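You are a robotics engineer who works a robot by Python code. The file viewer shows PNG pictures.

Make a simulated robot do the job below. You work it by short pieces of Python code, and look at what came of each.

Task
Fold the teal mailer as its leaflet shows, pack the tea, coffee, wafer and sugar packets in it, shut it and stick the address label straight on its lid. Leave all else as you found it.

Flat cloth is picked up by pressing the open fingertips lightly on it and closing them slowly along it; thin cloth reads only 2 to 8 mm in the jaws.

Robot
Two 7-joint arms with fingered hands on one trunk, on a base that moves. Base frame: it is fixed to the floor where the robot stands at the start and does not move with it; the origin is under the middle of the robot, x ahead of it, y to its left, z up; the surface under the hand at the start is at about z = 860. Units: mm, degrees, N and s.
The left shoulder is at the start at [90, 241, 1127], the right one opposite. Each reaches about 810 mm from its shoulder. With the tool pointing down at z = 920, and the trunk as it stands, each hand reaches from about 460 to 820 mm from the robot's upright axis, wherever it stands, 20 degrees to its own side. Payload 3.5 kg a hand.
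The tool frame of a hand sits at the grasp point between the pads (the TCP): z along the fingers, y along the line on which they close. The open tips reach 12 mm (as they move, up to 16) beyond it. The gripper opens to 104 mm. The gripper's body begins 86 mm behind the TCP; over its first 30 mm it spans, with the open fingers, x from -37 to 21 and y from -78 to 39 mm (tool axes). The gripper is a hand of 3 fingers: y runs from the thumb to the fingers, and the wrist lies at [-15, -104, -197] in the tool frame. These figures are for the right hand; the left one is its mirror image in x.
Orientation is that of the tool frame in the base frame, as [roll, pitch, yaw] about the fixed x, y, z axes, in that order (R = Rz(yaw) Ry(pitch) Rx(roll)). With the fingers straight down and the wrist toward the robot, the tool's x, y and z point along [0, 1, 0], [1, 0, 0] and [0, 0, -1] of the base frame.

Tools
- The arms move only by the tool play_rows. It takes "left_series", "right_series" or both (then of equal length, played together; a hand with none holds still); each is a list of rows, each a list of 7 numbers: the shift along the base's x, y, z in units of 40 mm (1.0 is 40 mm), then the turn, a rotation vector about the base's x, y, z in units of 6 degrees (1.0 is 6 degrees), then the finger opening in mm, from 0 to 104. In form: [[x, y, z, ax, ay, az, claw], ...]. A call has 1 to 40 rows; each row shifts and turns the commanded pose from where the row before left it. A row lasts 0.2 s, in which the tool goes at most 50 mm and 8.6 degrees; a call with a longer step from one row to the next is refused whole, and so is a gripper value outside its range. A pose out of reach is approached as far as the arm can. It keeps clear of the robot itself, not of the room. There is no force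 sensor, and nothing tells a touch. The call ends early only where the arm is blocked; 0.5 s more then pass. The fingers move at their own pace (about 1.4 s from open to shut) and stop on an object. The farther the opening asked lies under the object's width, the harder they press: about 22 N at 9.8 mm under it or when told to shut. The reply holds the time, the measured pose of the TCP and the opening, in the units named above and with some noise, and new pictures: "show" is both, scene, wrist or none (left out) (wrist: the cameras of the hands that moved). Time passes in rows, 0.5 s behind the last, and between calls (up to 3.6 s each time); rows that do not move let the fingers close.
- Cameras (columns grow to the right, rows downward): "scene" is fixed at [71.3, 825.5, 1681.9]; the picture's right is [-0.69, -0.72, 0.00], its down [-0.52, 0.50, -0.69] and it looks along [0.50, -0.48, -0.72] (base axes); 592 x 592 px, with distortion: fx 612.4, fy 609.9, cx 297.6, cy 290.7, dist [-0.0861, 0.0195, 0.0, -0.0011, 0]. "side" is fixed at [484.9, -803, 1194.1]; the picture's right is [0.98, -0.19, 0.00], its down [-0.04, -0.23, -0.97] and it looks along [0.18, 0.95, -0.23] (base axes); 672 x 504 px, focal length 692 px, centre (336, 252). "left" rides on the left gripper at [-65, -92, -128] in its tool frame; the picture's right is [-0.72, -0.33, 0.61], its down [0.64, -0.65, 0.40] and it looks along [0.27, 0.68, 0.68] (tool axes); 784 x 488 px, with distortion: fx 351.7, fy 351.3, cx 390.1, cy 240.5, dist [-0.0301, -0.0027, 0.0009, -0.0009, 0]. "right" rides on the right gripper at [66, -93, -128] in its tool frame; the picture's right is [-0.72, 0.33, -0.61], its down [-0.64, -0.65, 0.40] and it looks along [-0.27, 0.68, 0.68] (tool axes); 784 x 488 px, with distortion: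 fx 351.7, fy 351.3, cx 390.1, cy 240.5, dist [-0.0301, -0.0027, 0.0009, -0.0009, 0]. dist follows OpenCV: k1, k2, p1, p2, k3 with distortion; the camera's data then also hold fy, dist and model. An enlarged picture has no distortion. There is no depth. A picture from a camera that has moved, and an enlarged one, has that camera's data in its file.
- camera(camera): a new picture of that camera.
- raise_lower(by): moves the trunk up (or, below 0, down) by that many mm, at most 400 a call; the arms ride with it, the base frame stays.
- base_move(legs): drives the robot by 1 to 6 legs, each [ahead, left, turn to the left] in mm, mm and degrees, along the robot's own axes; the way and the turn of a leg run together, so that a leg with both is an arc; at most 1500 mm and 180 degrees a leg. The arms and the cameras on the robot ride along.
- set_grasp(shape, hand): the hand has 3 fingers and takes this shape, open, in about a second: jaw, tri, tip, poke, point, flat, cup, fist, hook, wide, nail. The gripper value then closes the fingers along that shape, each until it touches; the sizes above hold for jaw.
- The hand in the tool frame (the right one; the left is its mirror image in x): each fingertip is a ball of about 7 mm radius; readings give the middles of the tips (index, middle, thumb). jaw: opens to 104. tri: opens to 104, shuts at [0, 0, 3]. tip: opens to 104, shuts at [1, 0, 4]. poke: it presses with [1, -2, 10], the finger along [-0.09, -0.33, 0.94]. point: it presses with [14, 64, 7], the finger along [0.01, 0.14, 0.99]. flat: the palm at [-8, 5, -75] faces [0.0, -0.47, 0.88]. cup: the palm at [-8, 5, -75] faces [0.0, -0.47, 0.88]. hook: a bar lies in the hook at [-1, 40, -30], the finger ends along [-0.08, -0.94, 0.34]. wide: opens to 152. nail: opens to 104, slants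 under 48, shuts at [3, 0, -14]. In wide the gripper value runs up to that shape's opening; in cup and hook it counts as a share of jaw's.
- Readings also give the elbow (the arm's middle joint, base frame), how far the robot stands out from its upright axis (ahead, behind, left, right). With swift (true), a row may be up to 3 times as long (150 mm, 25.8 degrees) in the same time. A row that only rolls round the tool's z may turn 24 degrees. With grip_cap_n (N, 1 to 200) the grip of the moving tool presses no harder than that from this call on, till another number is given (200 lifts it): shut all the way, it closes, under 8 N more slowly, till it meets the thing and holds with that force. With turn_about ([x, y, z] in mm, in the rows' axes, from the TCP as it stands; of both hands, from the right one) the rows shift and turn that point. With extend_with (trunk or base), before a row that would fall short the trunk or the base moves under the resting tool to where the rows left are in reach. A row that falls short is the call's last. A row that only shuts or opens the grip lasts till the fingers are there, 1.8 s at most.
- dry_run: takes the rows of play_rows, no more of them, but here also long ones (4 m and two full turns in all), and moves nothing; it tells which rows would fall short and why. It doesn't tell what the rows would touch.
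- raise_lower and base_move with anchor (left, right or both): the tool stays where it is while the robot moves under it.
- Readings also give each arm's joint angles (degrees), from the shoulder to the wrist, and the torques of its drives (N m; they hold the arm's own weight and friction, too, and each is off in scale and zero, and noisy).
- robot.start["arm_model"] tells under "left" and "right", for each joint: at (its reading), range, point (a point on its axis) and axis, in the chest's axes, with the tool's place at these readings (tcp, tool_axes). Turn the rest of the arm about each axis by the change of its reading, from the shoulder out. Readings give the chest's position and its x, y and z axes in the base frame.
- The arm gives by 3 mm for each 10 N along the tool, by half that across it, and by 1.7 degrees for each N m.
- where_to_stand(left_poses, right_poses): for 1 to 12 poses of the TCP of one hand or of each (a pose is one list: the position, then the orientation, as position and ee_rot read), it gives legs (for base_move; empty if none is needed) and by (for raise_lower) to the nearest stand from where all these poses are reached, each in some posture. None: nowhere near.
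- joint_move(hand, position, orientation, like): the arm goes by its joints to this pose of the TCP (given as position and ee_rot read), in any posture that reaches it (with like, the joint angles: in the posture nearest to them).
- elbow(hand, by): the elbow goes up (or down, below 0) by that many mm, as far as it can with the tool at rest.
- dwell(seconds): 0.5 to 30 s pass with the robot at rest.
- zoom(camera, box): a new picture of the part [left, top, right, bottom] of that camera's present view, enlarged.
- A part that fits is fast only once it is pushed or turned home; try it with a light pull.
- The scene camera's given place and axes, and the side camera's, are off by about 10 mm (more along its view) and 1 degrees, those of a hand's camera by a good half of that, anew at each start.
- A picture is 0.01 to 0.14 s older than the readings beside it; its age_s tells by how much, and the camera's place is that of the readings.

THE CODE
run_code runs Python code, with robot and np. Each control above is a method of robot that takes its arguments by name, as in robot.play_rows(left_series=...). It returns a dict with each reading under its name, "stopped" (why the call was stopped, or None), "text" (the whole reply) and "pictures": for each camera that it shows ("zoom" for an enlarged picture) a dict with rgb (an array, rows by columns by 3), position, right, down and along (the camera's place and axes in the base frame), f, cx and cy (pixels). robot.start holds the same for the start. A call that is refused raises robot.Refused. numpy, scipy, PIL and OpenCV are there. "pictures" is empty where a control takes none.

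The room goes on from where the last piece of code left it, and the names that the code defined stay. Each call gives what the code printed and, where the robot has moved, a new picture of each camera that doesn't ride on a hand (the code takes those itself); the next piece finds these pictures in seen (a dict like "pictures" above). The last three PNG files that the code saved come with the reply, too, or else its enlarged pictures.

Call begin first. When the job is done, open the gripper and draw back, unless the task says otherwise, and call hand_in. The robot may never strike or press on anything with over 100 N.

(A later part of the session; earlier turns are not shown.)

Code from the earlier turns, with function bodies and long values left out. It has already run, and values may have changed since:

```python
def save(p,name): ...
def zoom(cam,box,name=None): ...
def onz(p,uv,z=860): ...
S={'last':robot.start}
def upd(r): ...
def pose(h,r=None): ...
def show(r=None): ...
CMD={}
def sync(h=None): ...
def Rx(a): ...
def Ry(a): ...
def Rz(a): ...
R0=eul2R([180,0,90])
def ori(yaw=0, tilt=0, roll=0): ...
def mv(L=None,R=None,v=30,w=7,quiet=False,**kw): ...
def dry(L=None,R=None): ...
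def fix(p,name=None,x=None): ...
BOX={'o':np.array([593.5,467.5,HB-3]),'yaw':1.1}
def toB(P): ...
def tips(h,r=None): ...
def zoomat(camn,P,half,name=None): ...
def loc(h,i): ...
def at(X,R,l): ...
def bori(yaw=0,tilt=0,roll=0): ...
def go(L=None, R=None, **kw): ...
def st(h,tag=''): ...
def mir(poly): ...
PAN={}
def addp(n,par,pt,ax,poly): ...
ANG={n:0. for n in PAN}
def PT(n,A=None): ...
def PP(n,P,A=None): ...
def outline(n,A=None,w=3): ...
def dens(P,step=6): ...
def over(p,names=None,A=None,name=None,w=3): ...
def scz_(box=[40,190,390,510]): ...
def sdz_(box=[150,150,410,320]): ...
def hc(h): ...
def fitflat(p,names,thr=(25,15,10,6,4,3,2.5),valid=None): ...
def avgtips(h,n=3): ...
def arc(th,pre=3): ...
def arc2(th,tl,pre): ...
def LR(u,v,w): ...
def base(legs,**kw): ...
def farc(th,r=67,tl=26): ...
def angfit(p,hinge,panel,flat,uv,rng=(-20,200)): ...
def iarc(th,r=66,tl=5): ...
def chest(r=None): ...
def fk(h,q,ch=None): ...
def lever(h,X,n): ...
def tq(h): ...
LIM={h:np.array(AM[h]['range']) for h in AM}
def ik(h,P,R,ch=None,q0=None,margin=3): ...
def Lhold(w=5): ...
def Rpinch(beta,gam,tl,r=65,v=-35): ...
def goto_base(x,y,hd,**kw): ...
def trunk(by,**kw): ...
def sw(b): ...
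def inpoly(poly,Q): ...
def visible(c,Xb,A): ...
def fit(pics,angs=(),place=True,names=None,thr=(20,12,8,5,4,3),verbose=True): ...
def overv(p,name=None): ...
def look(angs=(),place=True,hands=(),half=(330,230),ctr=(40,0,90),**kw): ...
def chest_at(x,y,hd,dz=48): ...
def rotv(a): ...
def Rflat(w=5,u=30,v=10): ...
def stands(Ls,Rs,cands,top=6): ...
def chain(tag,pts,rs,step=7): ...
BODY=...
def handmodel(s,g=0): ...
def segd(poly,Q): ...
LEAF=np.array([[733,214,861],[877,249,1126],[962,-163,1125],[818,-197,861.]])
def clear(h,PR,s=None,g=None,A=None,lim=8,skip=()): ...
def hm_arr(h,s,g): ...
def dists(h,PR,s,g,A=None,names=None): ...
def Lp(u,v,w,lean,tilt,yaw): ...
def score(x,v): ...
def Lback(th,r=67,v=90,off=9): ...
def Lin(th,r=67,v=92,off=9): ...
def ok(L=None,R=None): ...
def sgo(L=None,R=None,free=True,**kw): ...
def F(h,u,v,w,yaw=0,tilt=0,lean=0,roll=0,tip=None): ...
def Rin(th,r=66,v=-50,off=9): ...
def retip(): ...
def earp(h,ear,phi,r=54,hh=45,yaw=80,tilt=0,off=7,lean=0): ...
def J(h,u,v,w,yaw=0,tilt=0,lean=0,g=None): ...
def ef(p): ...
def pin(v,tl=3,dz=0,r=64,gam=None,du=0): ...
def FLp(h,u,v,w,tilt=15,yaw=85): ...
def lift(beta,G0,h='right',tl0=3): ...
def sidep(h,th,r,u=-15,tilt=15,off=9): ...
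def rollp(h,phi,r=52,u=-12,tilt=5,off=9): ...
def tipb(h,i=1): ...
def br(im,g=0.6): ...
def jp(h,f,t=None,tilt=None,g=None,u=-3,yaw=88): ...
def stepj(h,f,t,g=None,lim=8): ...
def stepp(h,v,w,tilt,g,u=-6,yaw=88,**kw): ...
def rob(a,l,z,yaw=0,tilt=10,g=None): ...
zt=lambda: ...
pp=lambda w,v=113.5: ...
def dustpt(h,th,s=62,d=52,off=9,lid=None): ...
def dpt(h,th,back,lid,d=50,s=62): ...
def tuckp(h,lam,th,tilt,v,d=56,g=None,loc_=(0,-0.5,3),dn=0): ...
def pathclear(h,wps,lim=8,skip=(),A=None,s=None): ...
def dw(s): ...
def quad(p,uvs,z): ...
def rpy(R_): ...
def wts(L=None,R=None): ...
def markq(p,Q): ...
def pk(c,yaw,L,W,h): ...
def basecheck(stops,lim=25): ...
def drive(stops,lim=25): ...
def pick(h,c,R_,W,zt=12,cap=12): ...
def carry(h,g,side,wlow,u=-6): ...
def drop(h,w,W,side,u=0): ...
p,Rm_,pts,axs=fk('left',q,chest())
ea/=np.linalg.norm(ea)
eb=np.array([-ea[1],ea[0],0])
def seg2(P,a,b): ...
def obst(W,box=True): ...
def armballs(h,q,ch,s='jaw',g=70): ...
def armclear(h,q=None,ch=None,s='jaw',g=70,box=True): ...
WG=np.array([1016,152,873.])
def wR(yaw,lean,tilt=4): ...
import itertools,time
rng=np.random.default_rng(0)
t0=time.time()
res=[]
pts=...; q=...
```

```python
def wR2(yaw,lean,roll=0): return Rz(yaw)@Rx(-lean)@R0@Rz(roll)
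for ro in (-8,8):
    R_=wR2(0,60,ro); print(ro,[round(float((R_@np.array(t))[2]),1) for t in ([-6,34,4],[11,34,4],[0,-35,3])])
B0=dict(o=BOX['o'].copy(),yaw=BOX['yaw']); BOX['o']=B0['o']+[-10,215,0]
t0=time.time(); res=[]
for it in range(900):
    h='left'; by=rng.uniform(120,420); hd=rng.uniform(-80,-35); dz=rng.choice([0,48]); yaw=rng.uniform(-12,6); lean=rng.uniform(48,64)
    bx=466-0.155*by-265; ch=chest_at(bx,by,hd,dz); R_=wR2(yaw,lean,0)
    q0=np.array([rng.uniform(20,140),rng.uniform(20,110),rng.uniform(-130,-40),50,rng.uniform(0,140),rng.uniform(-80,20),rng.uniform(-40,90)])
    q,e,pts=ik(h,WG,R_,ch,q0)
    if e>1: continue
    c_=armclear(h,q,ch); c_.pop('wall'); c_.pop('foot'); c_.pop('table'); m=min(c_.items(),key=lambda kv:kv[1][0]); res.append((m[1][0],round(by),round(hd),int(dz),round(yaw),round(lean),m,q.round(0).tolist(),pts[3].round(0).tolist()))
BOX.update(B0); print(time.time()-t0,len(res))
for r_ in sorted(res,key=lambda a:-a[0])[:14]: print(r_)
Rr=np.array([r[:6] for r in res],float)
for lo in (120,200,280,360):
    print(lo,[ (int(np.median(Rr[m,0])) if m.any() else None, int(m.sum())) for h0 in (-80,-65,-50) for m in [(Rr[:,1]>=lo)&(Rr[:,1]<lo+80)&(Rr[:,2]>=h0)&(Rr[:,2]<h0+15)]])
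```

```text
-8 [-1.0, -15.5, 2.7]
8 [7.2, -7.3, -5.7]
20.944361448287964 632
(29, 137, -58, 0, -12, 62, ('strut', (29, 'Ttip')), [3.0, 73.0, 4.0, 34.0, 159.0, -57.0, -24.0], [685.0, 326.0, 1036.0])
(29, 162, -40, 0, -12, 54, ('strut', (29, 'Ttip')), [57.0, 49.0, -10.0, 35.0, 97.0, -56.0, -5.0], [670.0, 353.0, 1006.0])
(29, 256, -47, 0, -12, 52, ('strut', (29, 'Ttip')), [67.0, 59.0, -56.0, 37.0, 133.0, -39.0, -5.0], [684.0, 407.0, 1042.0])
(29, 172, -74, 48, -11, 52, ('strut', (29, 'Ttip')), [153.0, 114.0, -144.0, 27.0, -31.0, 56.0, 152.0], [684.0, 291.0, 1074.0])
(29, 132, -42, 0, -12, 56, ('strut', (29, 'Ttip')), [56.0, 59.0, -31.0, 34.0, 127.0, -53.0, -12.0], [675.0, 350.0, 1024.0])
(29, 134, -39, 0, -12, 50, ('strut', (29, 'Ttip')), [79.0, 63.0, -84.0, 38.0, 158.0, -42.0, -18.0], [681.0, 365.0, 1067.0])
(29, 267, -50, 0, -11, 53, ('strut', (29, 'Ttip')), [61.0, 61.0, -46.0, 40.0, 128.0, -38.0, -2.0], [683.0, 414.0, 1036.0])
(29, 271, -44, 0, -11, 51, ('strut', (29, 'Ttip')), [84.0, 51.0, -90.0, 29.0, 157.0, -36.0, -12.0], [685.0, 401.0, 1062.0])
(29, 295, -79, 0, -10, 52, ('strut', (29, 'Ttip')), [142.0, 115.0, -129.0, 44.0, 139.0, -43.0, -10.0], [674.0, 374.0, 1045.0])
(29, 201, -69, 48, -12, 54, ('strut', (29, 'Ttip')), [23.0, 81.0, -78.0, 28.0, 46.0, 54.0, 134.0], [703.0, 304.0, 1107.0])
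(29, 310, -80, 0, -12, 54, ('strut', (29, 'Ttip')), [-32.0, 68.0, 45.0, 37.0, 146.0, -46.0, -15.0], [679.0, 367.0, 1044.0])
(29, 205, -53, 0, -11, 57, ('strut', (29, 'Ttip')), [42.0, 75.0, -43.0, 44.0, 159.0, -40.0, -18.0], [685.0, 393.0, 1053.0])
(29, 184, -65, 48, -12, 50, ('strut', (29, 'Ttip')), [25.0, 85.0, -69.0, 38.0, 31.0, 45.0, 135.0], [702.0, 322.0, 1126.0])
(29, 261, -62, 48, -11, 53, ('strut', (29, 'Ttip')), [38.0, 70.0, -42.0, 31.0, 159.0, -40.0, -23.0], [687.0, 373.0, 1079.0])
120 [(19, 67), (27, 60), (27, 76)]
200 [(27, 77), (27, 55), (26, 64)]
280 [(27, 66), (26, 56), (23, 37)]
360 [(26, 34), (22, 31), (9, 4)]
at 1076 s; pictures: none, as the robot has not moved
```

```python
gp=lambda w,g,du=0: J('left',-5+du,112.5,w,-88,0,-30,g=g)
for w,du in ((125,-36),(95,-19),(62,0)): print(w,clear('left',gp(w,34,du)[:2],g=34,lim=25))
drive([(10,600,11.4),(10,600,0)])
wp=[J('left',-70,200,170,-80,0,-25,g=34),gp(125,34,-36),gp(95,34,-19),gp(62,34)]
p=gp(62,34); print(pathclear('left',wp,lim=20), ok(wp+[(p[0]+[-10,215,0],p[1],34)],None))
```

```text
125 
95 Ttip-sideL:13 Ttip-topL:13 Itip-topL:14 Itip-inL:14 idx-topL:17 idx-inL:17 Mtip-topL:18 Mtip-inL:18 Ttip-efL:19 Ttip-inL:19 thumb-sideL:20 Itip-sideL:20 thumb-topL:20 Itip-efL:21 idx-sideL:22 Mtip-sideL:23 idx-efL:24 thumb-efL:25 mid-topL:25 thumb-inL:25 mid-inL:25
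62 Ttip-sideL:10 idx-topL:11 idx-inL:11 Ttip-efL:12 Mtip-inL:12 thumb-sideL:13 Itip-inL:13 Ttip-ebL:14 thumb-efL:14 idx-efL:15 thumb-topL:15 Mtip-ebL:17 idx-sideL:17 Mtip-topL:17 Ttip-inL:17 mid-inL:17 Itip-efL:18 Mtip-sideL:18 thumb-ebL:19 mid-topL:19 thumb-inL:19 Mtip-efL:20 Itip-sideL:20 Itip-ebL:21 Ttip-topL:21 idx-ebL:22 mid-ebL:22 mid-sideL:23 mid-efL:24 Itip-topL:25
base [13.8, 599.5, 11.2] None
base [14.0, 600.3, 0.0] None
DRY: left hand would fall short: row 1, 2, 3 (row 1: joint 4 at its end (1 is at the shoulder); short by 124.0 mm and 22.0 degrees; another posture of the arm reaches the last pose; with extend_with the robot looks for a place from which the rows are in reach)
left 
{'sideL': 10, 'topL': 11, 'inL': 11, 'efL': 12, 'ebL': 14} False
at 1080 s; pictures: scene, side
```

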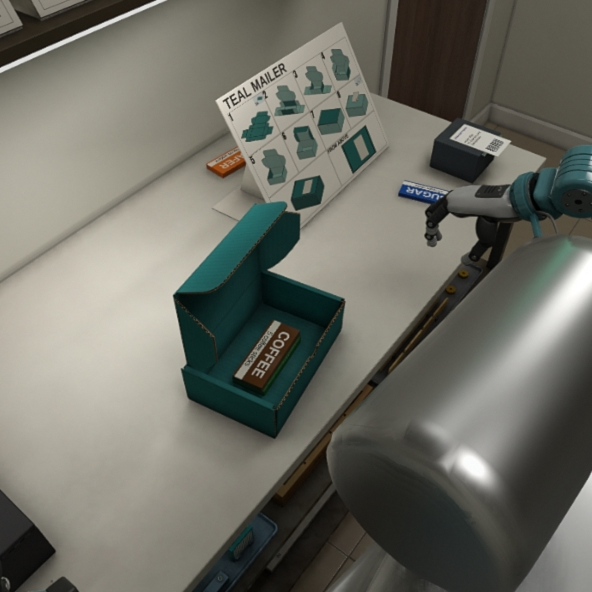

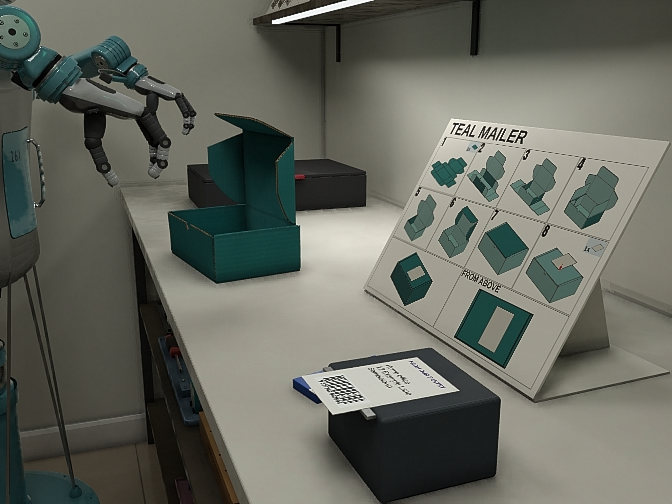

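```python
p=gp(62,34); Ps=[w_[:2] for w_ in wp]+[(p[0]+[-10,215,0],p[1]),(p[0]+[-45,215,80],p[1])]
stands(Ps,[],[(x,y,hd,48) for x in (-220,-160,-100) for y in (450,520,600) for hd in (-10,0,10)],top=6)
```

```text
0 47 (-220, 600, -10, 48)
0 46 (-160, 450, 10, 48)
0 46 (-160, 520, 10, 48)
0 44 (-220, 450, 0, 48)
0 44 (-160, 600, 0, 48)
0 41 (-220, 520, -10, 48)
    ('l', [80.0, 31.0, -58.0, 97.0, 51.0, -73.0, -2.0], [176.0, 909.0, 1106.0])
    ('l', [82.0, 15.0, -64.0, 71.0, 48.0, -61.0, -17.0], [189.0, 825.0, 1105.0])
    ('l', [80.0, 14.0, -65.0, 65.0, 48.0, -56.0, -20.0], [186.0, 820.0, 1094.0])
    ('l', [79.0, 12.0, -65.0, 57.0, 50.0, -50.0, -26.0], [183.0, 810.0, 1085.0])
    ('l', [71.0, 45.0, -59.0, 79.0, 68.0, -49.0, -41.0], [137.0, 979.0, 1081.0])
    ('l', [77.0, 51.0, -57.0, 93.0, 68.0, -59.0, -32.0], [129.0, 1004.0, 1112.0])
at 1080 s; pictures: none, as the robot has not moved
```

```python
drive([(-160,560,0)])
print(pathclear('left',wp,lim=20)); sgo(L=wp[:3],v=30); sgo(L=wp[3:],v=10)
mv(L=[gp(62,0)],grip_cap_n=18,quiet=True); dw(0.7); print(S['last']['left_finger_gap'])
p=gp(62,0); sgo(L=[(p[0]+[-0.5,10,0],p[1],0),(p[0]+[-10,215,0],p[1],0)],free=False,v=10)
mv(L=[(p[0]+[-10,215,0],p[1],34)],quiet=True); dw(0.6)
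BOX['o']=BOX['o']+[-10,215,0]
sgo(L=[gp(95,34,-19),gp(135,34,-42),J('left',-100,130,190,-70,0,-20,g=34)],v=15)
ps=look(['lid','dustL','dustR','tuck'],hands=['left'],ctr=(40,0,120))
```

```text
base [-164.3, 558.6, -0.2] None
{'sideL': 10, 'topL': 11, 'inL': 11, 'efL': 12, 'ebL': 14}
left [482.  537.3 957.2] err [-0.3 -0.1  1.2] aerr 0.2 gap 35.2 q [92.8, 13.7, -88.9, 76.1, 58.7, -47.5, -6.5]
left [499.5 543.7 921. ] err [-0.8  0.1 -2. ] aerr 0.2 gap 35.2 q [89.3, 12.1, -89.4, 69.0, 59.4, -42.7, -11.5]
4.8
left [489.5 759.2 922.6] err [-0.8  0.6 -0.4] aerr 0.3 gap 4.1 q [87.6, 44.5, -87.6, 84.8, 77.7, -37.3, -36.3]
left [ 394.4  745.5 1051.6] err [-0.4  1.   0.6] aerr 0.5 gap 34.0 q [100.5, 55.5, -82.5, 112.6, 71.3, -56.0, 5.9]
fit [528.1 652.6  18.2] {'lid': 2.2, 'dustL': 78.8, 'dustR': 52.3, 'tuck': 61.1} inl 853/1616 rms 1.27
at 1099 s; pictures: scene, side, a.png
```

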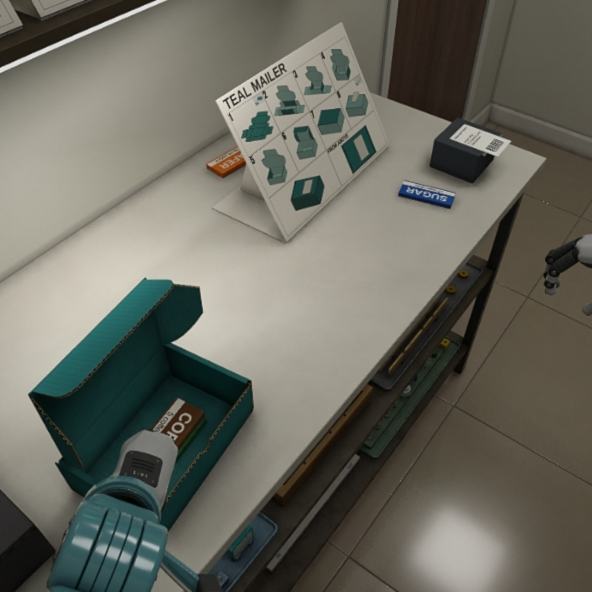

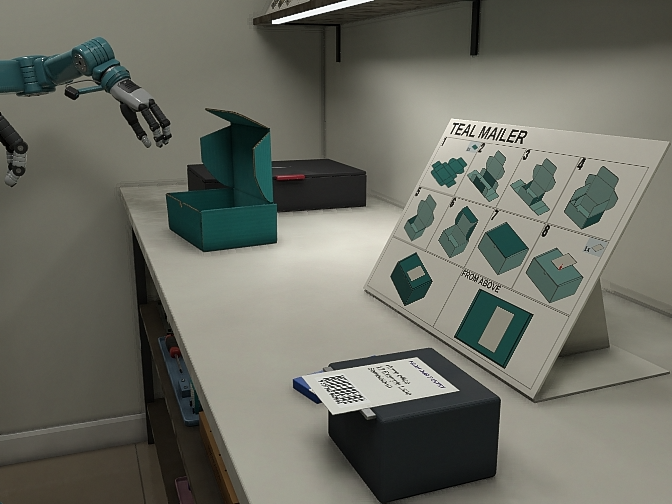

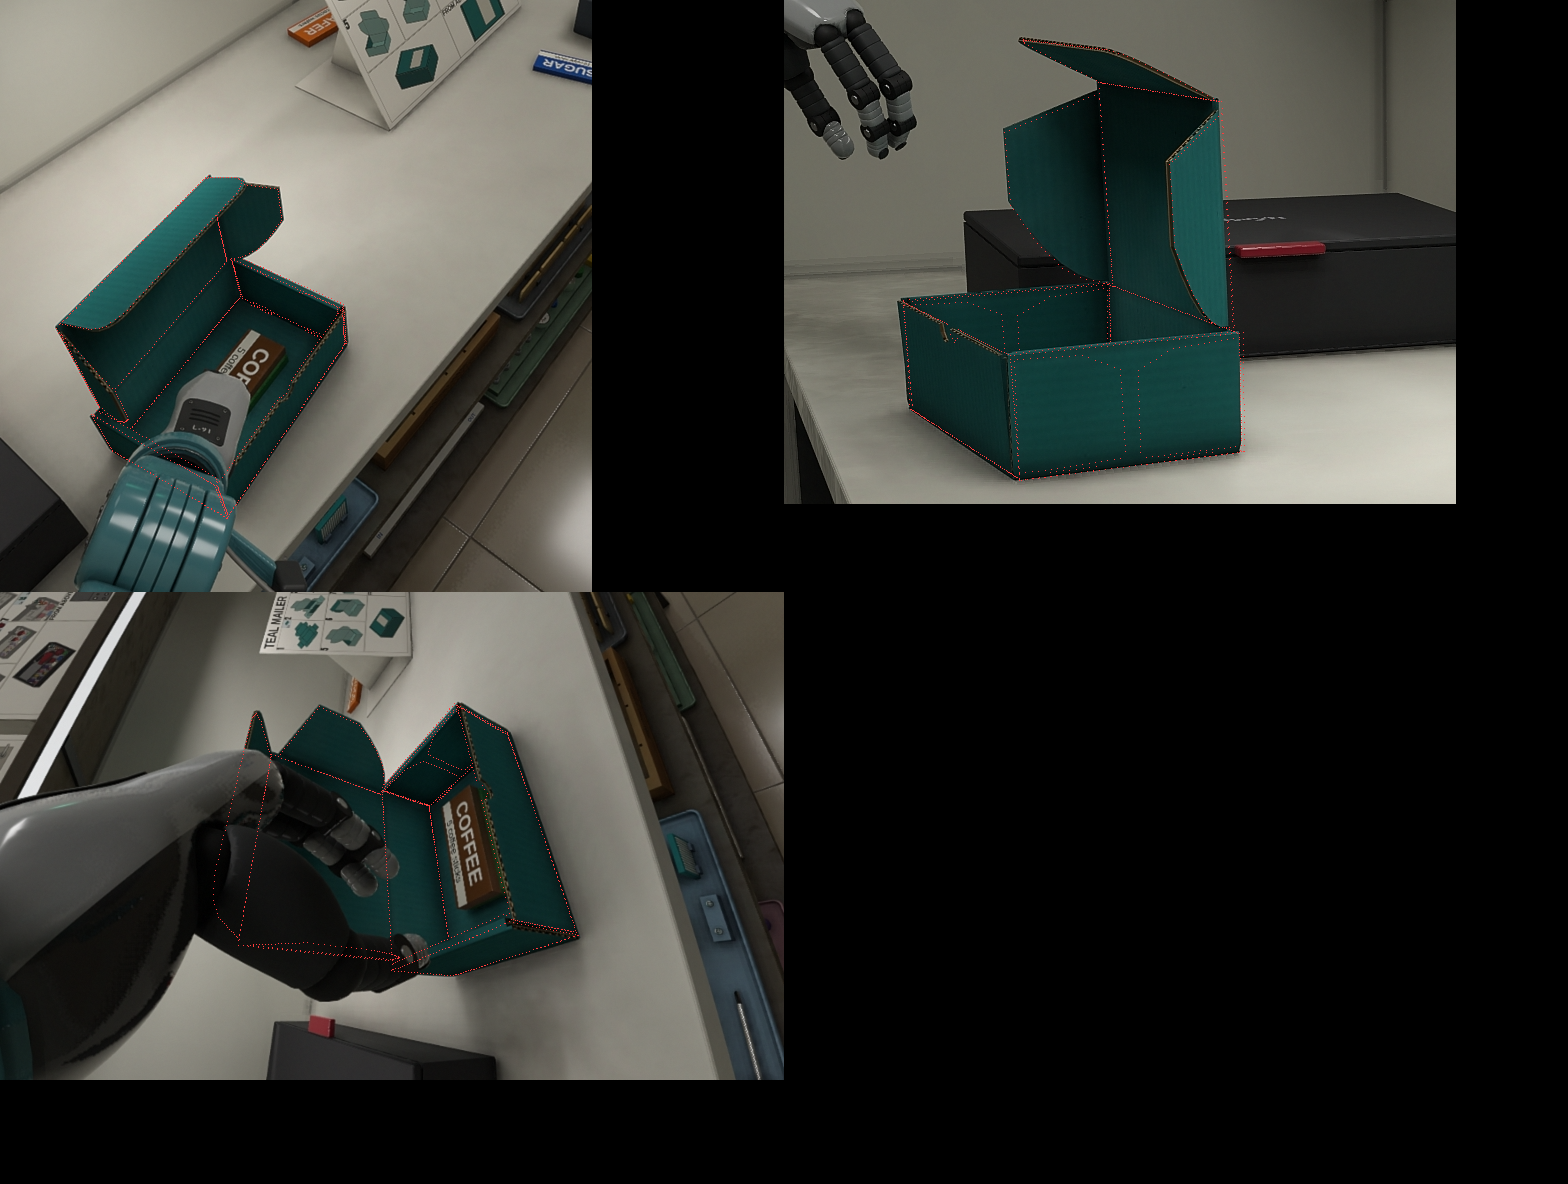

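```python
sgo(L=[rob(470,200,1060,-30,10,40)],v=30)
drive([(-164,210,0),(-164,210,-50)])
x,y,hd=S['last']['robot x, y, heading']; off=np.array([168-x,210-y,0])
sgo(L=[(np.array([800,330,1000.])-off,wR2(-10,25),70)],v=30); show()
def armsweep(stops):
    x,y,hd=S['last']['robot x, y, heading']; c0,C0=chest(); worst={}; cur=np.array([x,y,hd],float)
    for st in stops:
        st=np.array(st,float); n=int(max(np.linalg.norm(st[:2]-cur[:2])/25,abs(st[2]-cur[2])/3))+1
        for s_ in np.linspace(0,1,n+1):
            c_=cur+(st-cur)*s_; Rr=Rz(c_[2]-hd); ch=(np.r_[c_[:2],0]+Rr@(c0-[x,y,0]),Rr@C0)
            for h in ('left','right'):
                for k,v in armclear(h,None,ch,s=S['last'][h+'_shape'],g=CMD[h]['g']).items():
                    if v[0]<60 and v[0]<worst.get(h[0]+k,(99,))[0]: worst[h[0]+k]=v
        cur=st
    return worst
print(armsweep([(168,210,-50)]))
```

```text
left [ 309.5  757.4 1061. ] err [3.  0.8 1. ] aerr 0.1 gap 40.3 q [98.9, 68.7, -77.0, 130.8, 71.7, -61.0, 37.8]
base [-161.7, 207.9, 0.2] None
base [-164.9, 213.2, -50.1] None
left [465.2 334.3 999.5] err [-1.9  1.1 -0.5] aerr 0.1 gap 67.8 q [94.1, 131.1, -89.9, 119.9, 91.4, -42.1, 37.2]
left [465.2, 334.3, 999.5] [179.9, 25.1, 80.0] gap 67.8 jaw q [94.1, 131.1, -89.9, 119.9, 91.4, -42.1, 37.2] elb [146.1, 600.7, 1189.6]
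right [-225.1, -342.8, 1058.0] [169.8, 0.1, 49.8] gap 39.0 jaw q [141.2, 112.3, -108.4, 135.8, 81.7, -70.6, 16.4] elb [-557.8, -144.0, 1112.2]
t 1109.1 base [-165.0, 213.2, -50.1] chest [-128.2, 167.3, 1181.2] stopped None
{'lbox': (16, 'fore')}
at 1109 s; pictures: scene, side
```

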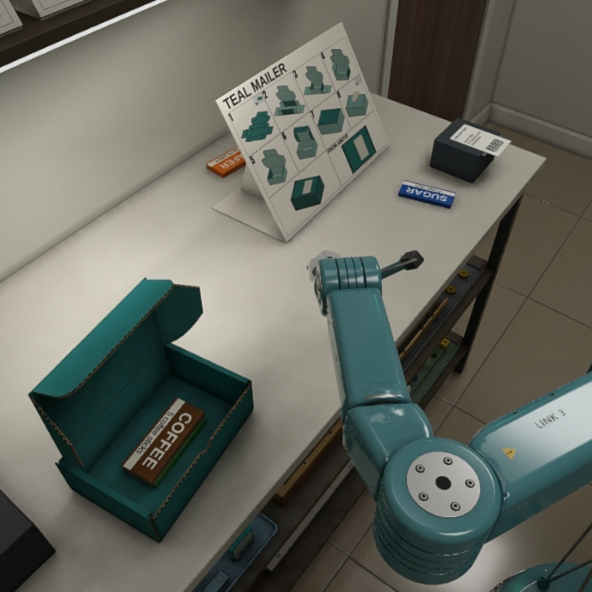

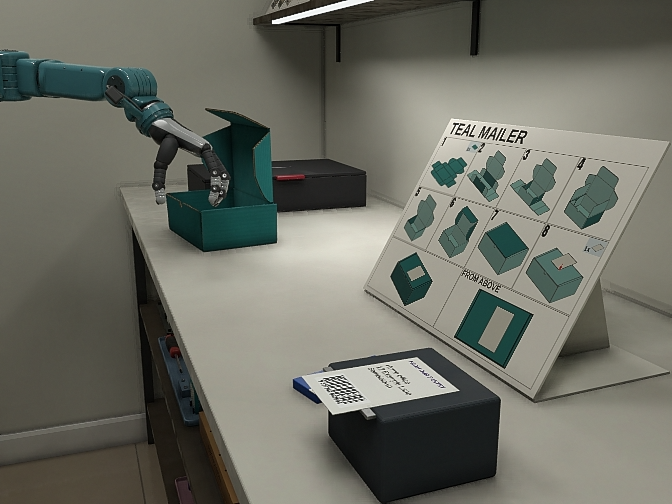

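```python
sgo(L=[(np.array([990,290,950.])-off,wR2(-5,52),72)],v=25); show()
print(armsweep([(168,210,-50)]))
```

```text
DRY: left hand would fall short: row 1 (row 1: joint 3, 5 at its end (1 is at the shoulder); short by 4.0 mm and 1.0 degrees; another posture of the arm reaches the last pose; with extend_with the robot looks for a place from which the rows are in reach)
left 
Traceback (most recent call last):
  File "code182", line 1, in <module>
    sgo(L=[(np.array([990,290,950.])-off,wR2(-5,52),72)],v=25); show()
    ~~~^^^^^^^^^^^^^^^^^^^^^^^^^^^^^^^^^^^^^^^^^^^^^^^^^^^^^^^
  File "code68", line 10, in sgo
    if not ok(L,R): raise RuntimeError('not in reach')
                    ^^^^^^^^^^^^^^^^^^^^^^^^^^^^^^^^^^
RuntimeError: not in reach
at 1109 s; pictures: scene, side
```

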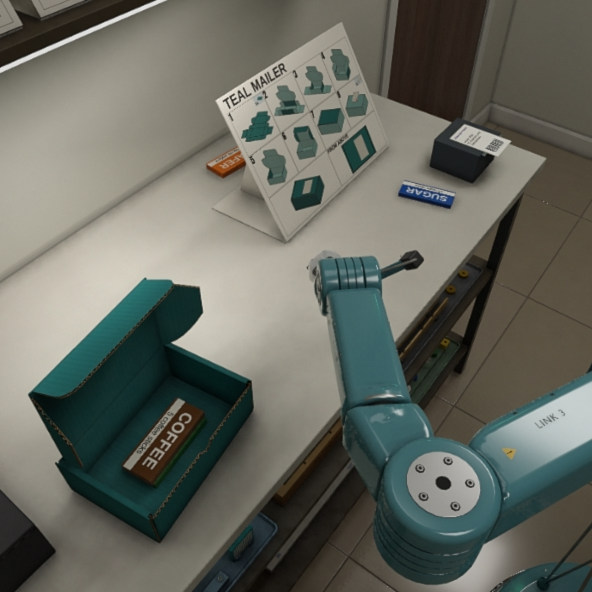

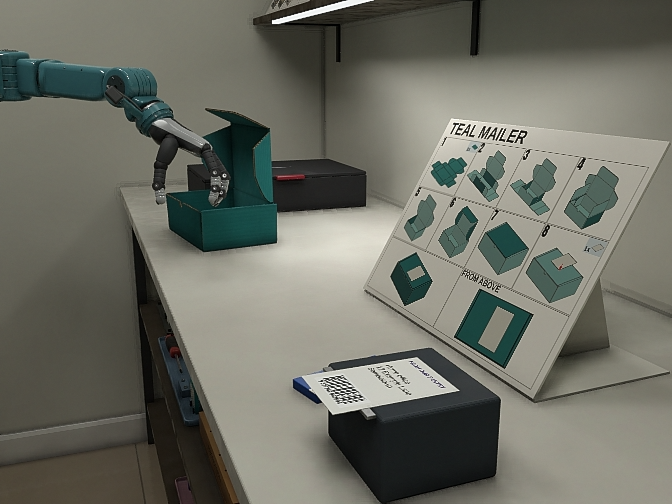

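```python
def postures(h,P,R_,ch,n=40,s='jaw',g=70):
    out=[]
    for it in range(n):
        q0=np.array([rng.uniform(-20,150),rng.uniform(20,120),rng.uniform(-140,20),50,rng.uniform(-60,160),rng.uniform(-80,60),rng.uniform(-60,160)])
        q,e,pts=ik(h,P,R_,ch,q0)
        if e>1: continue
        mg=np.minimum(q-LIM[h][:,0],LIM[h][:,1]-q); c_=armclear(h,q,ch,s,g); out.append((round(mg.min()),q.round(0).tolist(),pts[3].round(0).tolist(),{k:v[0] for k,v in c_.items() if k in('box','board')}))
    return sorted(out,key=lambda a:-a[0])
for hd in (-40,-50,-62):
  for lean in (45,55):
    ch=chest_at(168,210,hd,10); print('hd',hd,'lean',lean)
    for o_ in postures('left',WG,wR2(-5,lean,5),ch,30)[:3]: print('  ',o_)
```

```text
hd -40 lean 45
   (44, [59.0, 50.0, -31.0, 46.0, 93.0, -40.0, 10.0], [661.0, 400.0, 1019.0], {'board': 62, 'box': 63})
   (44, [62.0, 53.0, -42.0, 46.0, 102.0, -36.0, 9.0], [664.0, 407.0, 1031.0], {'board': 63, 'box': 59})
   (43, [61.0, 25.0, 37.0, 45.0, 35.0, -65.0, -6.0], [648.0, 306.0, 984.0], {'board': 32, 'box': 142})
hd -40 lean 55
   (36, [62.0, 52.0, -44.0, 38.0, 127.0, -36.0, -8.0], [663.0, 401.0, 1026.0], {'board': 77, 'box': 63})
   (36, [56.0, 46.0, -21.0, 38.0, 104.0, -42.0, -4.0], [657.0, 389.0, 1006.0], {'board': 77, 'box': 70})
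   (36, [57.0, 47.0, -24.0, 38.0, 107.0, -41.0, -4.0], [658.0, 391.0, 1009.0], {'board': 77, 'box': 69})
hd -50 lean 45
   (54, [34.0, 64.0, -12.0, 56.0, 100.0, -38.0, 12.0], [665.0, 410.0, 1022.0], {'board': 65, 'box': 57})
   (54, [37.0, 68.0, -23.0, 56.0, 110.0, -33.0, 10.0], [669.0, 416.0, 1039.0], {'board': 65, 'box': 55})
   (53, [40.0, 41.0, 31.0, 56.0, 57.0, -62.0, 5.0], [650.0, 335.0, 960.0], {'board': 45, 'box': 124})
hd -50 lean 55
   (48, [41.0, 39.0, 37.0, 50.0, 65.0, -62.0, -2.0], [649.0, 329.0, 957.0], {'board': 55, 'box': 129})
   (48, [32.0, 61.0, -7.0, 50.0, 115.0, -38.0, -2.0], [660.0, 403.0, 1007.0], {'board': 77, 'box': 60})
   (48, [32.0, 55.0, 5.0, 50.0, 101.0, -44.0, 1.0], [655.0, 390.0, 989.0], {'board': 77, 'box': 70})
hd -62 lean 45
   (58, [-8.0, 63.0, 34.0, 60.0, 101.0, -41.0, 8.0], [658.0, 391.0, 1015.0], {'board': 60, 'box': 70})
   (48, [-12.0, 99.0, -32.0, 60.0, 47.0, 29.0, 121.0], [702.0, 357.0, 1157.0], {'board': 44, 'box': 146})
   (48, [-13.0, 99.0, -32.0, 60.0, 48.0, 29.0, 121.0], [703.0, 356.0, 1157.0], {'board': 44, 'box': 147})
hd -62 lean 55
   (47, [1.0, 90.0, -38.0, 54.0, 41.0, 36.0, 125.0], [697.0, 371.0, 1118.0], {'board': 65, 'box': 118})
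   (47, [31.0, 90.0, -67.0, 54.0, 41.0, 35.0, 125.0], [696.0, 372.0, 1118.0], {'board': 66, 'box': 117})
   (47, [-7.0, 91.0, -31.0, 54.0, 42.0, 36.0, 125.0], [697.0, 371.0, 1119.0], {'board': 65, 'box': 118})
at 1109 s; pictures: none, as the robot has not moved
```

```python
trunk(-38); show()
Ppre=np.array([1000,265,935.])-off; Rpre=wR2(-5,50,5)
o_=postures('left',Ppre,Rpre,chest(),40)
for x_ in o_[:5]: print(x_)
like=min(o_[:15],key=lambda a:np.abs(np.array(a[1])-[37,75,-20,54,110,-35,5]).sum()); print(like)
r=upd(robot.joint_move(hand='left',position=[float(v) for v in Ppre],orientation=rpy(Rpre),like=[float(v) for v in like[1]])); sync('left'); show()
print(armsweep([(168,210,-50)]))
```

```text
trunk [-119.0, 158.1, 1142.9] None
left [468.0, 335.0, 961.9] [-179.8, 25.0, 80.1] gap 67.8 jaw q [74.3, 134.0, -83.7, 120.2, 105.3, -26.6, 29.9] elb [150.1, 578.6, 1223.7]
right [-225.9, -343.0, 1021.2] [169.9, 0.2, 49.9] gap 39.0 jaw q [77.9, 118.5, -60.8, 137.6, 90.8, -42.4, 17.5] elb [-572.5, -108.4, 1199.6]
t 1110.3 base [-165.0, 213.2, -50.1] chest [-119.0, 158.1, 1142.9] stopped None
(53, [14.0, 59.0, 37.0, 60.0, 89.0, -62.0, 6.0], [303.0, 445.0, 1000.0], {'board': 61, 'box': 24})
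(52, [-1.0, 69.0, 28.0, 60.0, 112.0, -49.0, 3.0], [301.0, 477.0, 1041.0], {'board': 61, 'box': 24})
(51, [16.0, 58.0, 38.0, 60.0, 86.0, -64.0, 5.0], [304.0, 439.0, 995.0], {'board': 61, 'box': 24})
(47, [21.0, 54.0, 42.0, 60.0, 79.0, -68.0, 5.0], [306.0, 425.0, 986.0], {'board': 61, 'box': 24})
(47, [20.0, 55.0, 41.0, 60.0, 80.0, -68.0, 5.0], [306.0, 427.0, 987.0], {'board': 61, 'box': 24})
(52, [-1.0, 69.0, 28.0, 60.0, 112.0, -49.0, 3.0], [301.0, 477.0, 1041.0], {'board': 61, 'box': 24})
left [666.8, 267.8, 934.6] [174.0, 49.7, 77.2] gap 67.8 jaw q [0.1, 68.8, 29.1, 60.1, 110.9, -50.4, 3.1] elb [302.1, 473.9, 1037.4]
right [-225.7, -343.5, 1021.2] [169.9, 0.1, 50.0] gap 39.0 jaw q [76.9, 118.9, -59.5, 137.5, 91.8, -42.2, 17.2] elb [-573.1, -108.5, 1200.8]
t 1113.9 base [-165.0, 213.2, -50.1] chest [-119.3, 157.1, 1139.1] stopped None
{'lbox': (-29, 'elbow'), 'lboard': (25, 'Itip'), 'lfoot': (58, 'Mtip'), 'lwall': (16, 'mid')}
at 1114 s; pictures: scene, side
```

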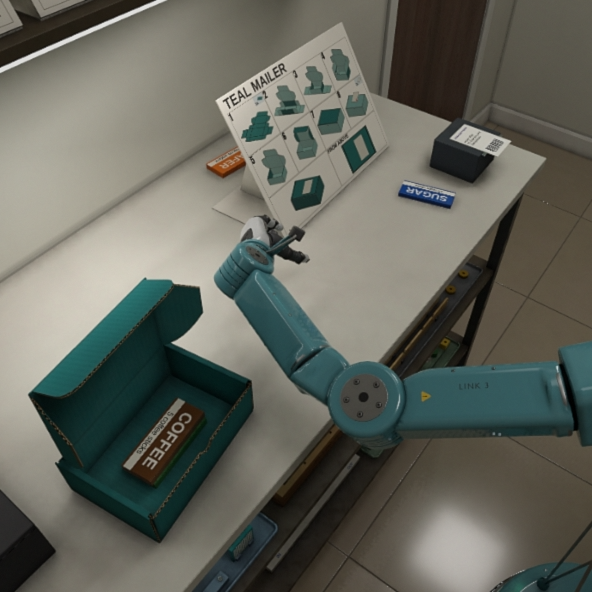

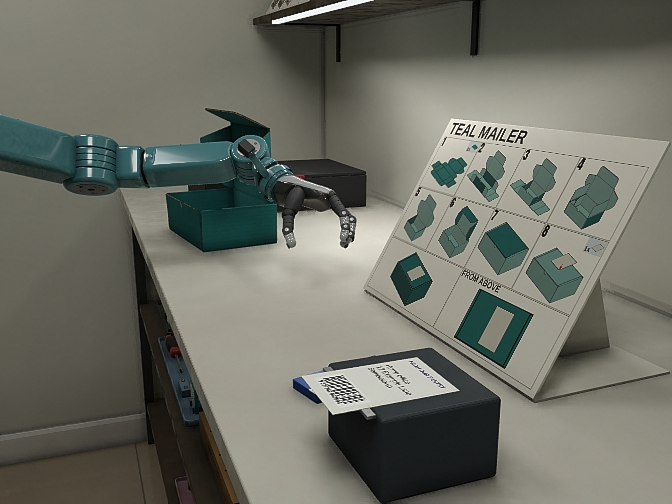

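```python
sgo(L=[(Ppre+[-12,8,0],Rpre,70)],v=15)
upd(robot.elbow(hand='left',by=-60)); sync('left'); show()
print(armsweep([(168,210,-50)]))
```

```text
left [656.8 276.3 935.7] err [1.7 0.1 0.7] aerr 0.1 gap 67.8 q [-6.2, 67.0, 36.1, 64.1, 109.2, -50.8, 4.7]
left [656.7, 276.6, 935.8] [174.0, 49.7, 77.1] gap 67.8 jaw q [20.6, 51.3, 47.9, 63.8, 74.5, -72.7, 5.2] elb [301.2, 421.4, 972.8]
right [-225.6, -343.2, 1021.4] [169.9, 0.1, 50.0] gap 39.0 jaw q [76.7, 118.7, -59.9, 137.5, 91.2, -41.9, 17.5] elb [-572.4, -106.9, 1205.2]
t 1116.0 base [-164.9, 213.2, -50.1] chest [-120.2, 156.8, 1142.4] stopped None
{'lbox': (16, 'wr'), 'ltable': (40, 'arm'), 'lboard': (30, 'Itip'), 'lwall': (27, 'mid')}
at 1116 s; pictures: scene, side
```

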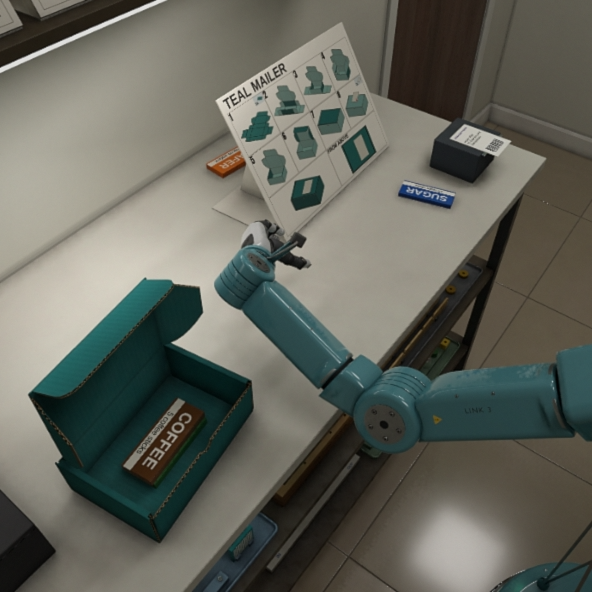

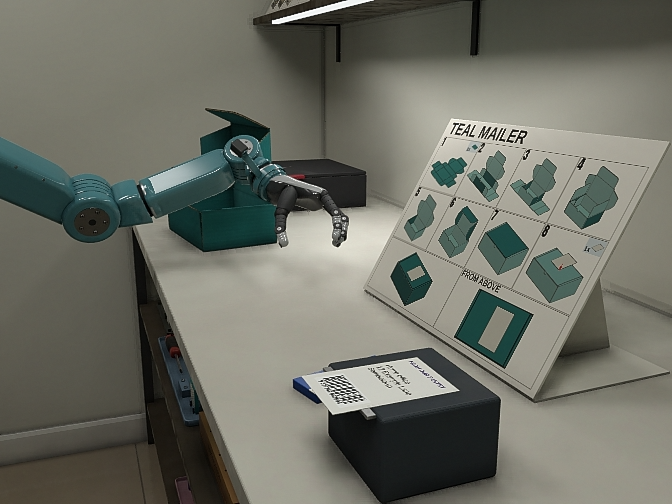

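```python
print(basecheck([(168,210,-50)],25)); print(armsweep([(20,212,-50)]), armsweep([(168,210,-50)]))
print(pose('right'))
```

```text
{'l-dustR': 18, 'l-leaflet': 23}
{'lbox': (16, 'wr'), 'ltable': (40, 'arm'), 'lboard': (30, 'Itip')} {'lbox': (16, 'wr'), 'ltable': (40, 'arm'), 'lboard': (30, 'Itip'), 'lwall': (27, 'mid')}
(array([-225.6, -343.2, 1021.4]), array([[ 0.6,  0.8,  0.1],
       [ 0.8, -0.6, -0.1],
       [-0. ,  0.2, -1. ]]))
at 1116 s; pictures: none, as the robot has not moved
```

```python
drive([(-10,212,-50)],lim=12); print(pose('left')[0], armclear('left')); a=hc('left'); save(a,'a.png')
```

```text
base [-4.3, 205.6, -50.0] None
[809.9 275.4 935.2] {'board': (49, 'Ttip'), 'strut': (97, 'Itip'), 'foot': (66, 'Mtip'), 'wall': (203, 'mid'), 'shelf': (276, 'wr'), 'box': (31, 'fore'), 'table': (39, 'arm')}
at 1118 s; pictures: scene, side, a.png
```

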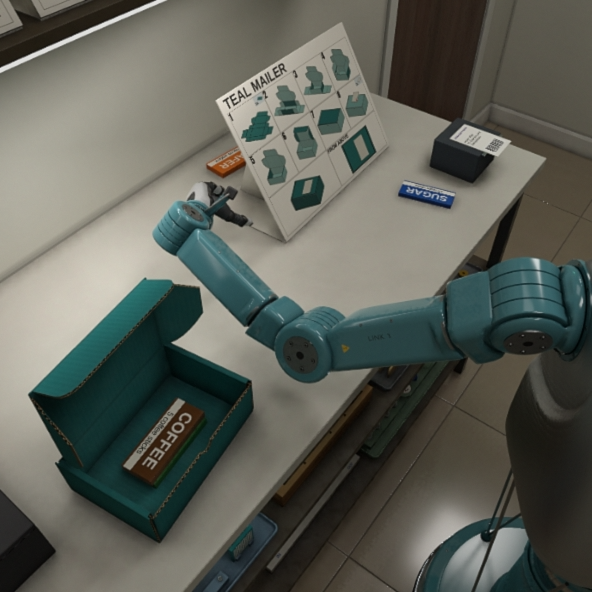

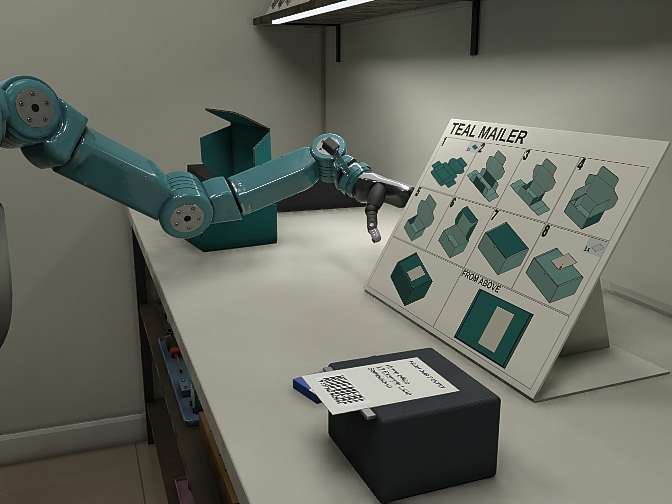

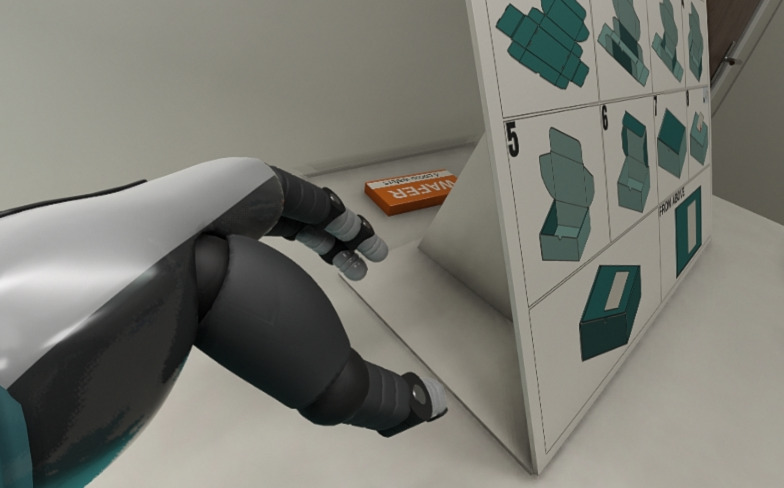

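```python
print(armsweep([(160,212,-50)])); drive([(160,212,-50)],lim=12); print(pose('left')[0], armclear('left')); a=hc('left'); save(a,'a.png')
```

```text
{'lboard': (49, 'Ttip'), 'lbox': (25, 'elbow'), 'ltable': (39, 'arm'), 'lwall': (40, 'mid')}
base [158.9, 213.8, -50.0] None
[975.3 281.9 934.7] {'board': (96, 'cam'), 'strut': (107, 'Ttip'), 'foot': (71, 'Ttip'), 'wall': (39, 'mid'), 'shelf': (275, 'wr'), 'box': (27, 'elbow'), 'table': (41, 'arm')}
at 1120 s; pictures: scene, side, a.png
```

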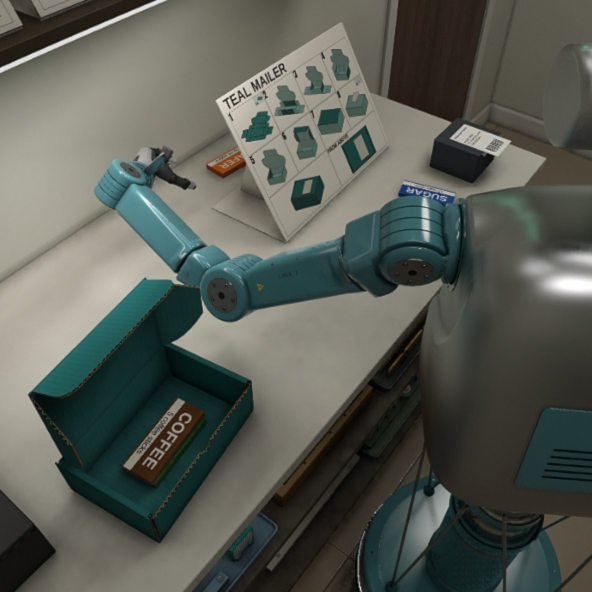

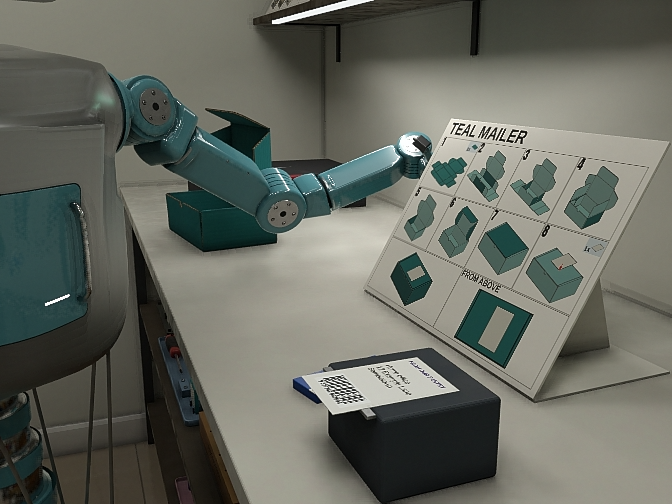

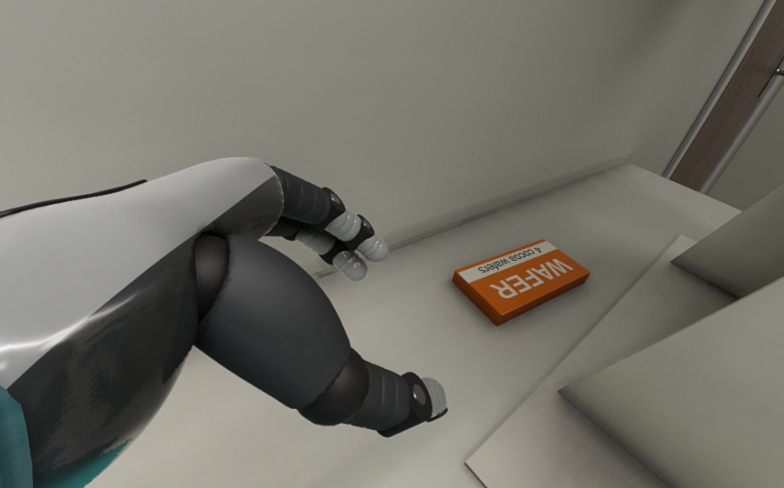

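```python
z=zoom('left',[420,200,620,340]); z['hand']='left'; z=fix(z); save(z,'b.png'); print(z['rgb'].shape)
for nm,uv in (('wall1',(390,248)),('wall2',(625,162)),('footL',(465,463)),('footR',(680,235)),('strut',(558,390))): print(nm,onz(a,uv,862)[0])
```

```text
(488, 784, 3)
wall1 [1099.5  205.7  862. ]
wall2 [1178.  -318.9  862. ]
footL [918.9 256.7 862. ]
footR [1000.8 -153.1  862. ]
strut [926.2 171.4 862. ]
at 1120 s; pictures: b.png
```

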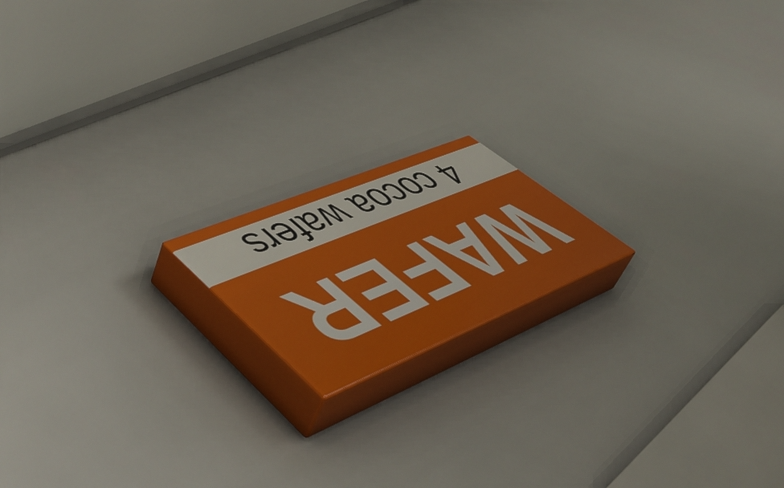

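```python
print('bottom',[np.round(onz(z,uv,861)[0],1).tolist() for uv in ((151,281),(307,438),(614,288))])
for zz in (875,877,879): wc,wy,WQ=quad(z,[(163,243),(470,135),(635,254),(322,397)],zz)
print(tips('left'), CMD['left']['g'], S['last']['left_joint angles'], S['last']['chest position'])
```

```text
bottom [[1040.9, 175.6, 861.0], [985.5, 172.6, 861.0], [991.4, 54.0, 861.0]]
[[1039.9, 176.5], [1046.1, 57.7], [990.5, 56.5], [985.7, 173.8]] ctr [1015.6  116.1  875. ] sides [119.   55.6 117.4  54.4] yaw -87.3
[[1038.3, 178.4], [1044.4, 60.8], [989.4, 59.7], [984.5, 175.7]] ctr [1014.1  118.6  877. ] sides [117.7  55.  116.1  53.8] yaw -87.3
[[1036.6, 180.2], [1042.6, 63.9], [988.2, 62.8], [983.4, 177.6]] ctr [1012.7  121.1  879. ] sides [116.5  54.4 114.9  53.2] yaw -87.3
[[1015.8  268.8  939.7]
 [1017.6  279.4  926.7]
 [ 934.   286.5  930.6]] 70.0 [20.5, 51.4, 47.8, 63.8, 74.6, -72.6, 5.2] [199.1, 163.1, 1142.7]
at 1120 s; pictures: none, as the robot has not moved
```

```python
WG=np.array([1013.7,153,872.])
q=np.array(S['last']['left_joint angles'],float); ch=chest()
for yaw,lean,roll in ((-2,50,5),(3,50,5),(0,45,3),(0,55,5)):
    Rg=wR2(yaw,lean,roll); q=np.array(S['last']['left_joint angles'],float)
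    print(yaw,lean,roll,'tips',np.round(WG+(np.array([[-6,35,4],[11,35,4],[0,-35,2.5]])@Rg.T),1).tolist())
    for P in ((1000,240,915),(1011,190,895),WG):
        q,e,pts=ik('left',np.array(P,float),Rg,ch,q); print('  ',round(e,1),q.round(0),pts[3].round(0),{k:v for k,v in armclear('left',q,ch,g=76).items() if v[0]<60})
print(dry([((1000,240,915),wR2(0,50,5),76),((1011,190,895),wR2(0,50,5),76),(WG,wR2(0,50,5),76)],None)[:400])
```

```text
-2 50 5 tips [[1047.7, 142.9, 876.3], [1049.6, 153.8, 863.4], [978.9, 154.3, 868.1]]
   0.1 [ 28.  49.  39.  60.  71. -65.   7.] [628. 400. 971.] {'foot': (50, 'Ttip'), 'wall': (20, 'mid'), 'box': (54, 'elbow'), 'table': (38, 'arm')}
   0.1 [ 35.  46.  31.  56.  68. -59.   7.] [637. 371. 968.] {'strut': (32, 'Ttip'), 'foot': (36, 'Ttip'), 'wall': (17, 'mid'), 'table': (35, 'arm')}
   0.1 [ 39.  43.  27.  53.  65. -55.   6.] [639. 348. 963.] {'board': (55, 'fore'), 'strut': (22, 'Ttip'), 'foot': (22, 'Ttip'), 'wall': (20, 'mid'), 'table': (30, 'arm')}
3 50 5 tips [[1048.5, 145.9, 876.3], [1049.4, 156.9, 863.4], [978.9, 151.2, 868.1]]
   0.2 [ 24.  47.  40.  67.  66. -62.  15.] [617. 403. 957.] {'board': (59, 'cam'), 'foot': (50, 'Ttip'), 'wall': (22, 'mid'), 'box': (53, 'elbow'), 'table': (24, 'arm')}
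   0.1 [ 31.  44.  32.  63.  62. -56.  16.] [625. 374. 954.] {'board': (51, 'cam'), 'strut': (30, 'Ttip'), 'foot': (35, 'Ttip'), 'wall': (19, 'mid'), 'table': (21, 'arm')}
   0.0 [ 34.  41.  28.  60.  60. -52.  16.] [627. 351. 949.] {'board': (48, 'fore'), 'strut': (21, 'cam'), 'foot': (21, 'Ttip'), 'wall': (22, 'mid'), 'table': (16, 'arm')}
0 45 3 tips [[1048.3, 144.6, 874.7], [1049.2, 156.6, 862.7], [978.7, 152.5, 868.9]]
   0.4 [ 25.  50.  36.  66.  64. -64.  16.] [625. 407. 971.] {'board': (53, 'cam'), 'foot': (51, 'Ttip'), 'wall': (21, 'mid'), 'box': (47, 'elbow'), 'table': (38, 'arm')}
   0.1 [ 33.  47.  27.  62.  61. -59.  18.] [634. 378. 968.] {'board': (50, 'cam'), 'strut': (31, 'Ttip'), 'foot': (36, 'Ttip'), 'wall': (18, 'mid'), 'table': (35, 'arm')}
   0.1 [ 37.  44.  23.  59.  58. -55.  18.] [637. 354. 963.] {'board': (42, 'fore'), 'strut': (13, 'cam'), 'foot': (21, 'Ttip'), 'wall': (21, 'mid'), 'table': (30, 'arm')}
0 55 5 tips [[1048.0, 144.5, 877.1], [1049.5, 154.3, 863.2], [978.8, 152.7, 868.1]]
   0.1 [ 27.  47.  42.  60.  72. -63.   7.] [622. 396. 961.] {'foot': (50, 'Ttip'), 'wall': (21, 'mid'), 'box': (59, 'elbow'), 'table': (28, 'arm')}
   0.1 [ 33.  44.  35.  57.  69. -58.   7.] [630. 367. 958.] {'strut': (31, 'Ttip'), 'foot': (36, 'Ttip'), 'wall': (18, 'mid'), 'table': (25, 'arm')}
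   0.1 [ 37.  41.  31.  53.  67. -54.   5.] [632. 344. 954.] {'board': (58, 'fore'), 'strut': (22, 'Ttip'), 'foot': (21, 'Ttip'), 'wall': (21, 'mid'), 'table': (21, 'arm')}
every row is in reach
left fingertips at the last pose, as now bent (base frame): [[1054.0, 145.0, 877.0], [1056.0, 156.0, 864.0], [971.0, 154.0, 868.0]]
at 1120 s; pictures: scene, side
```

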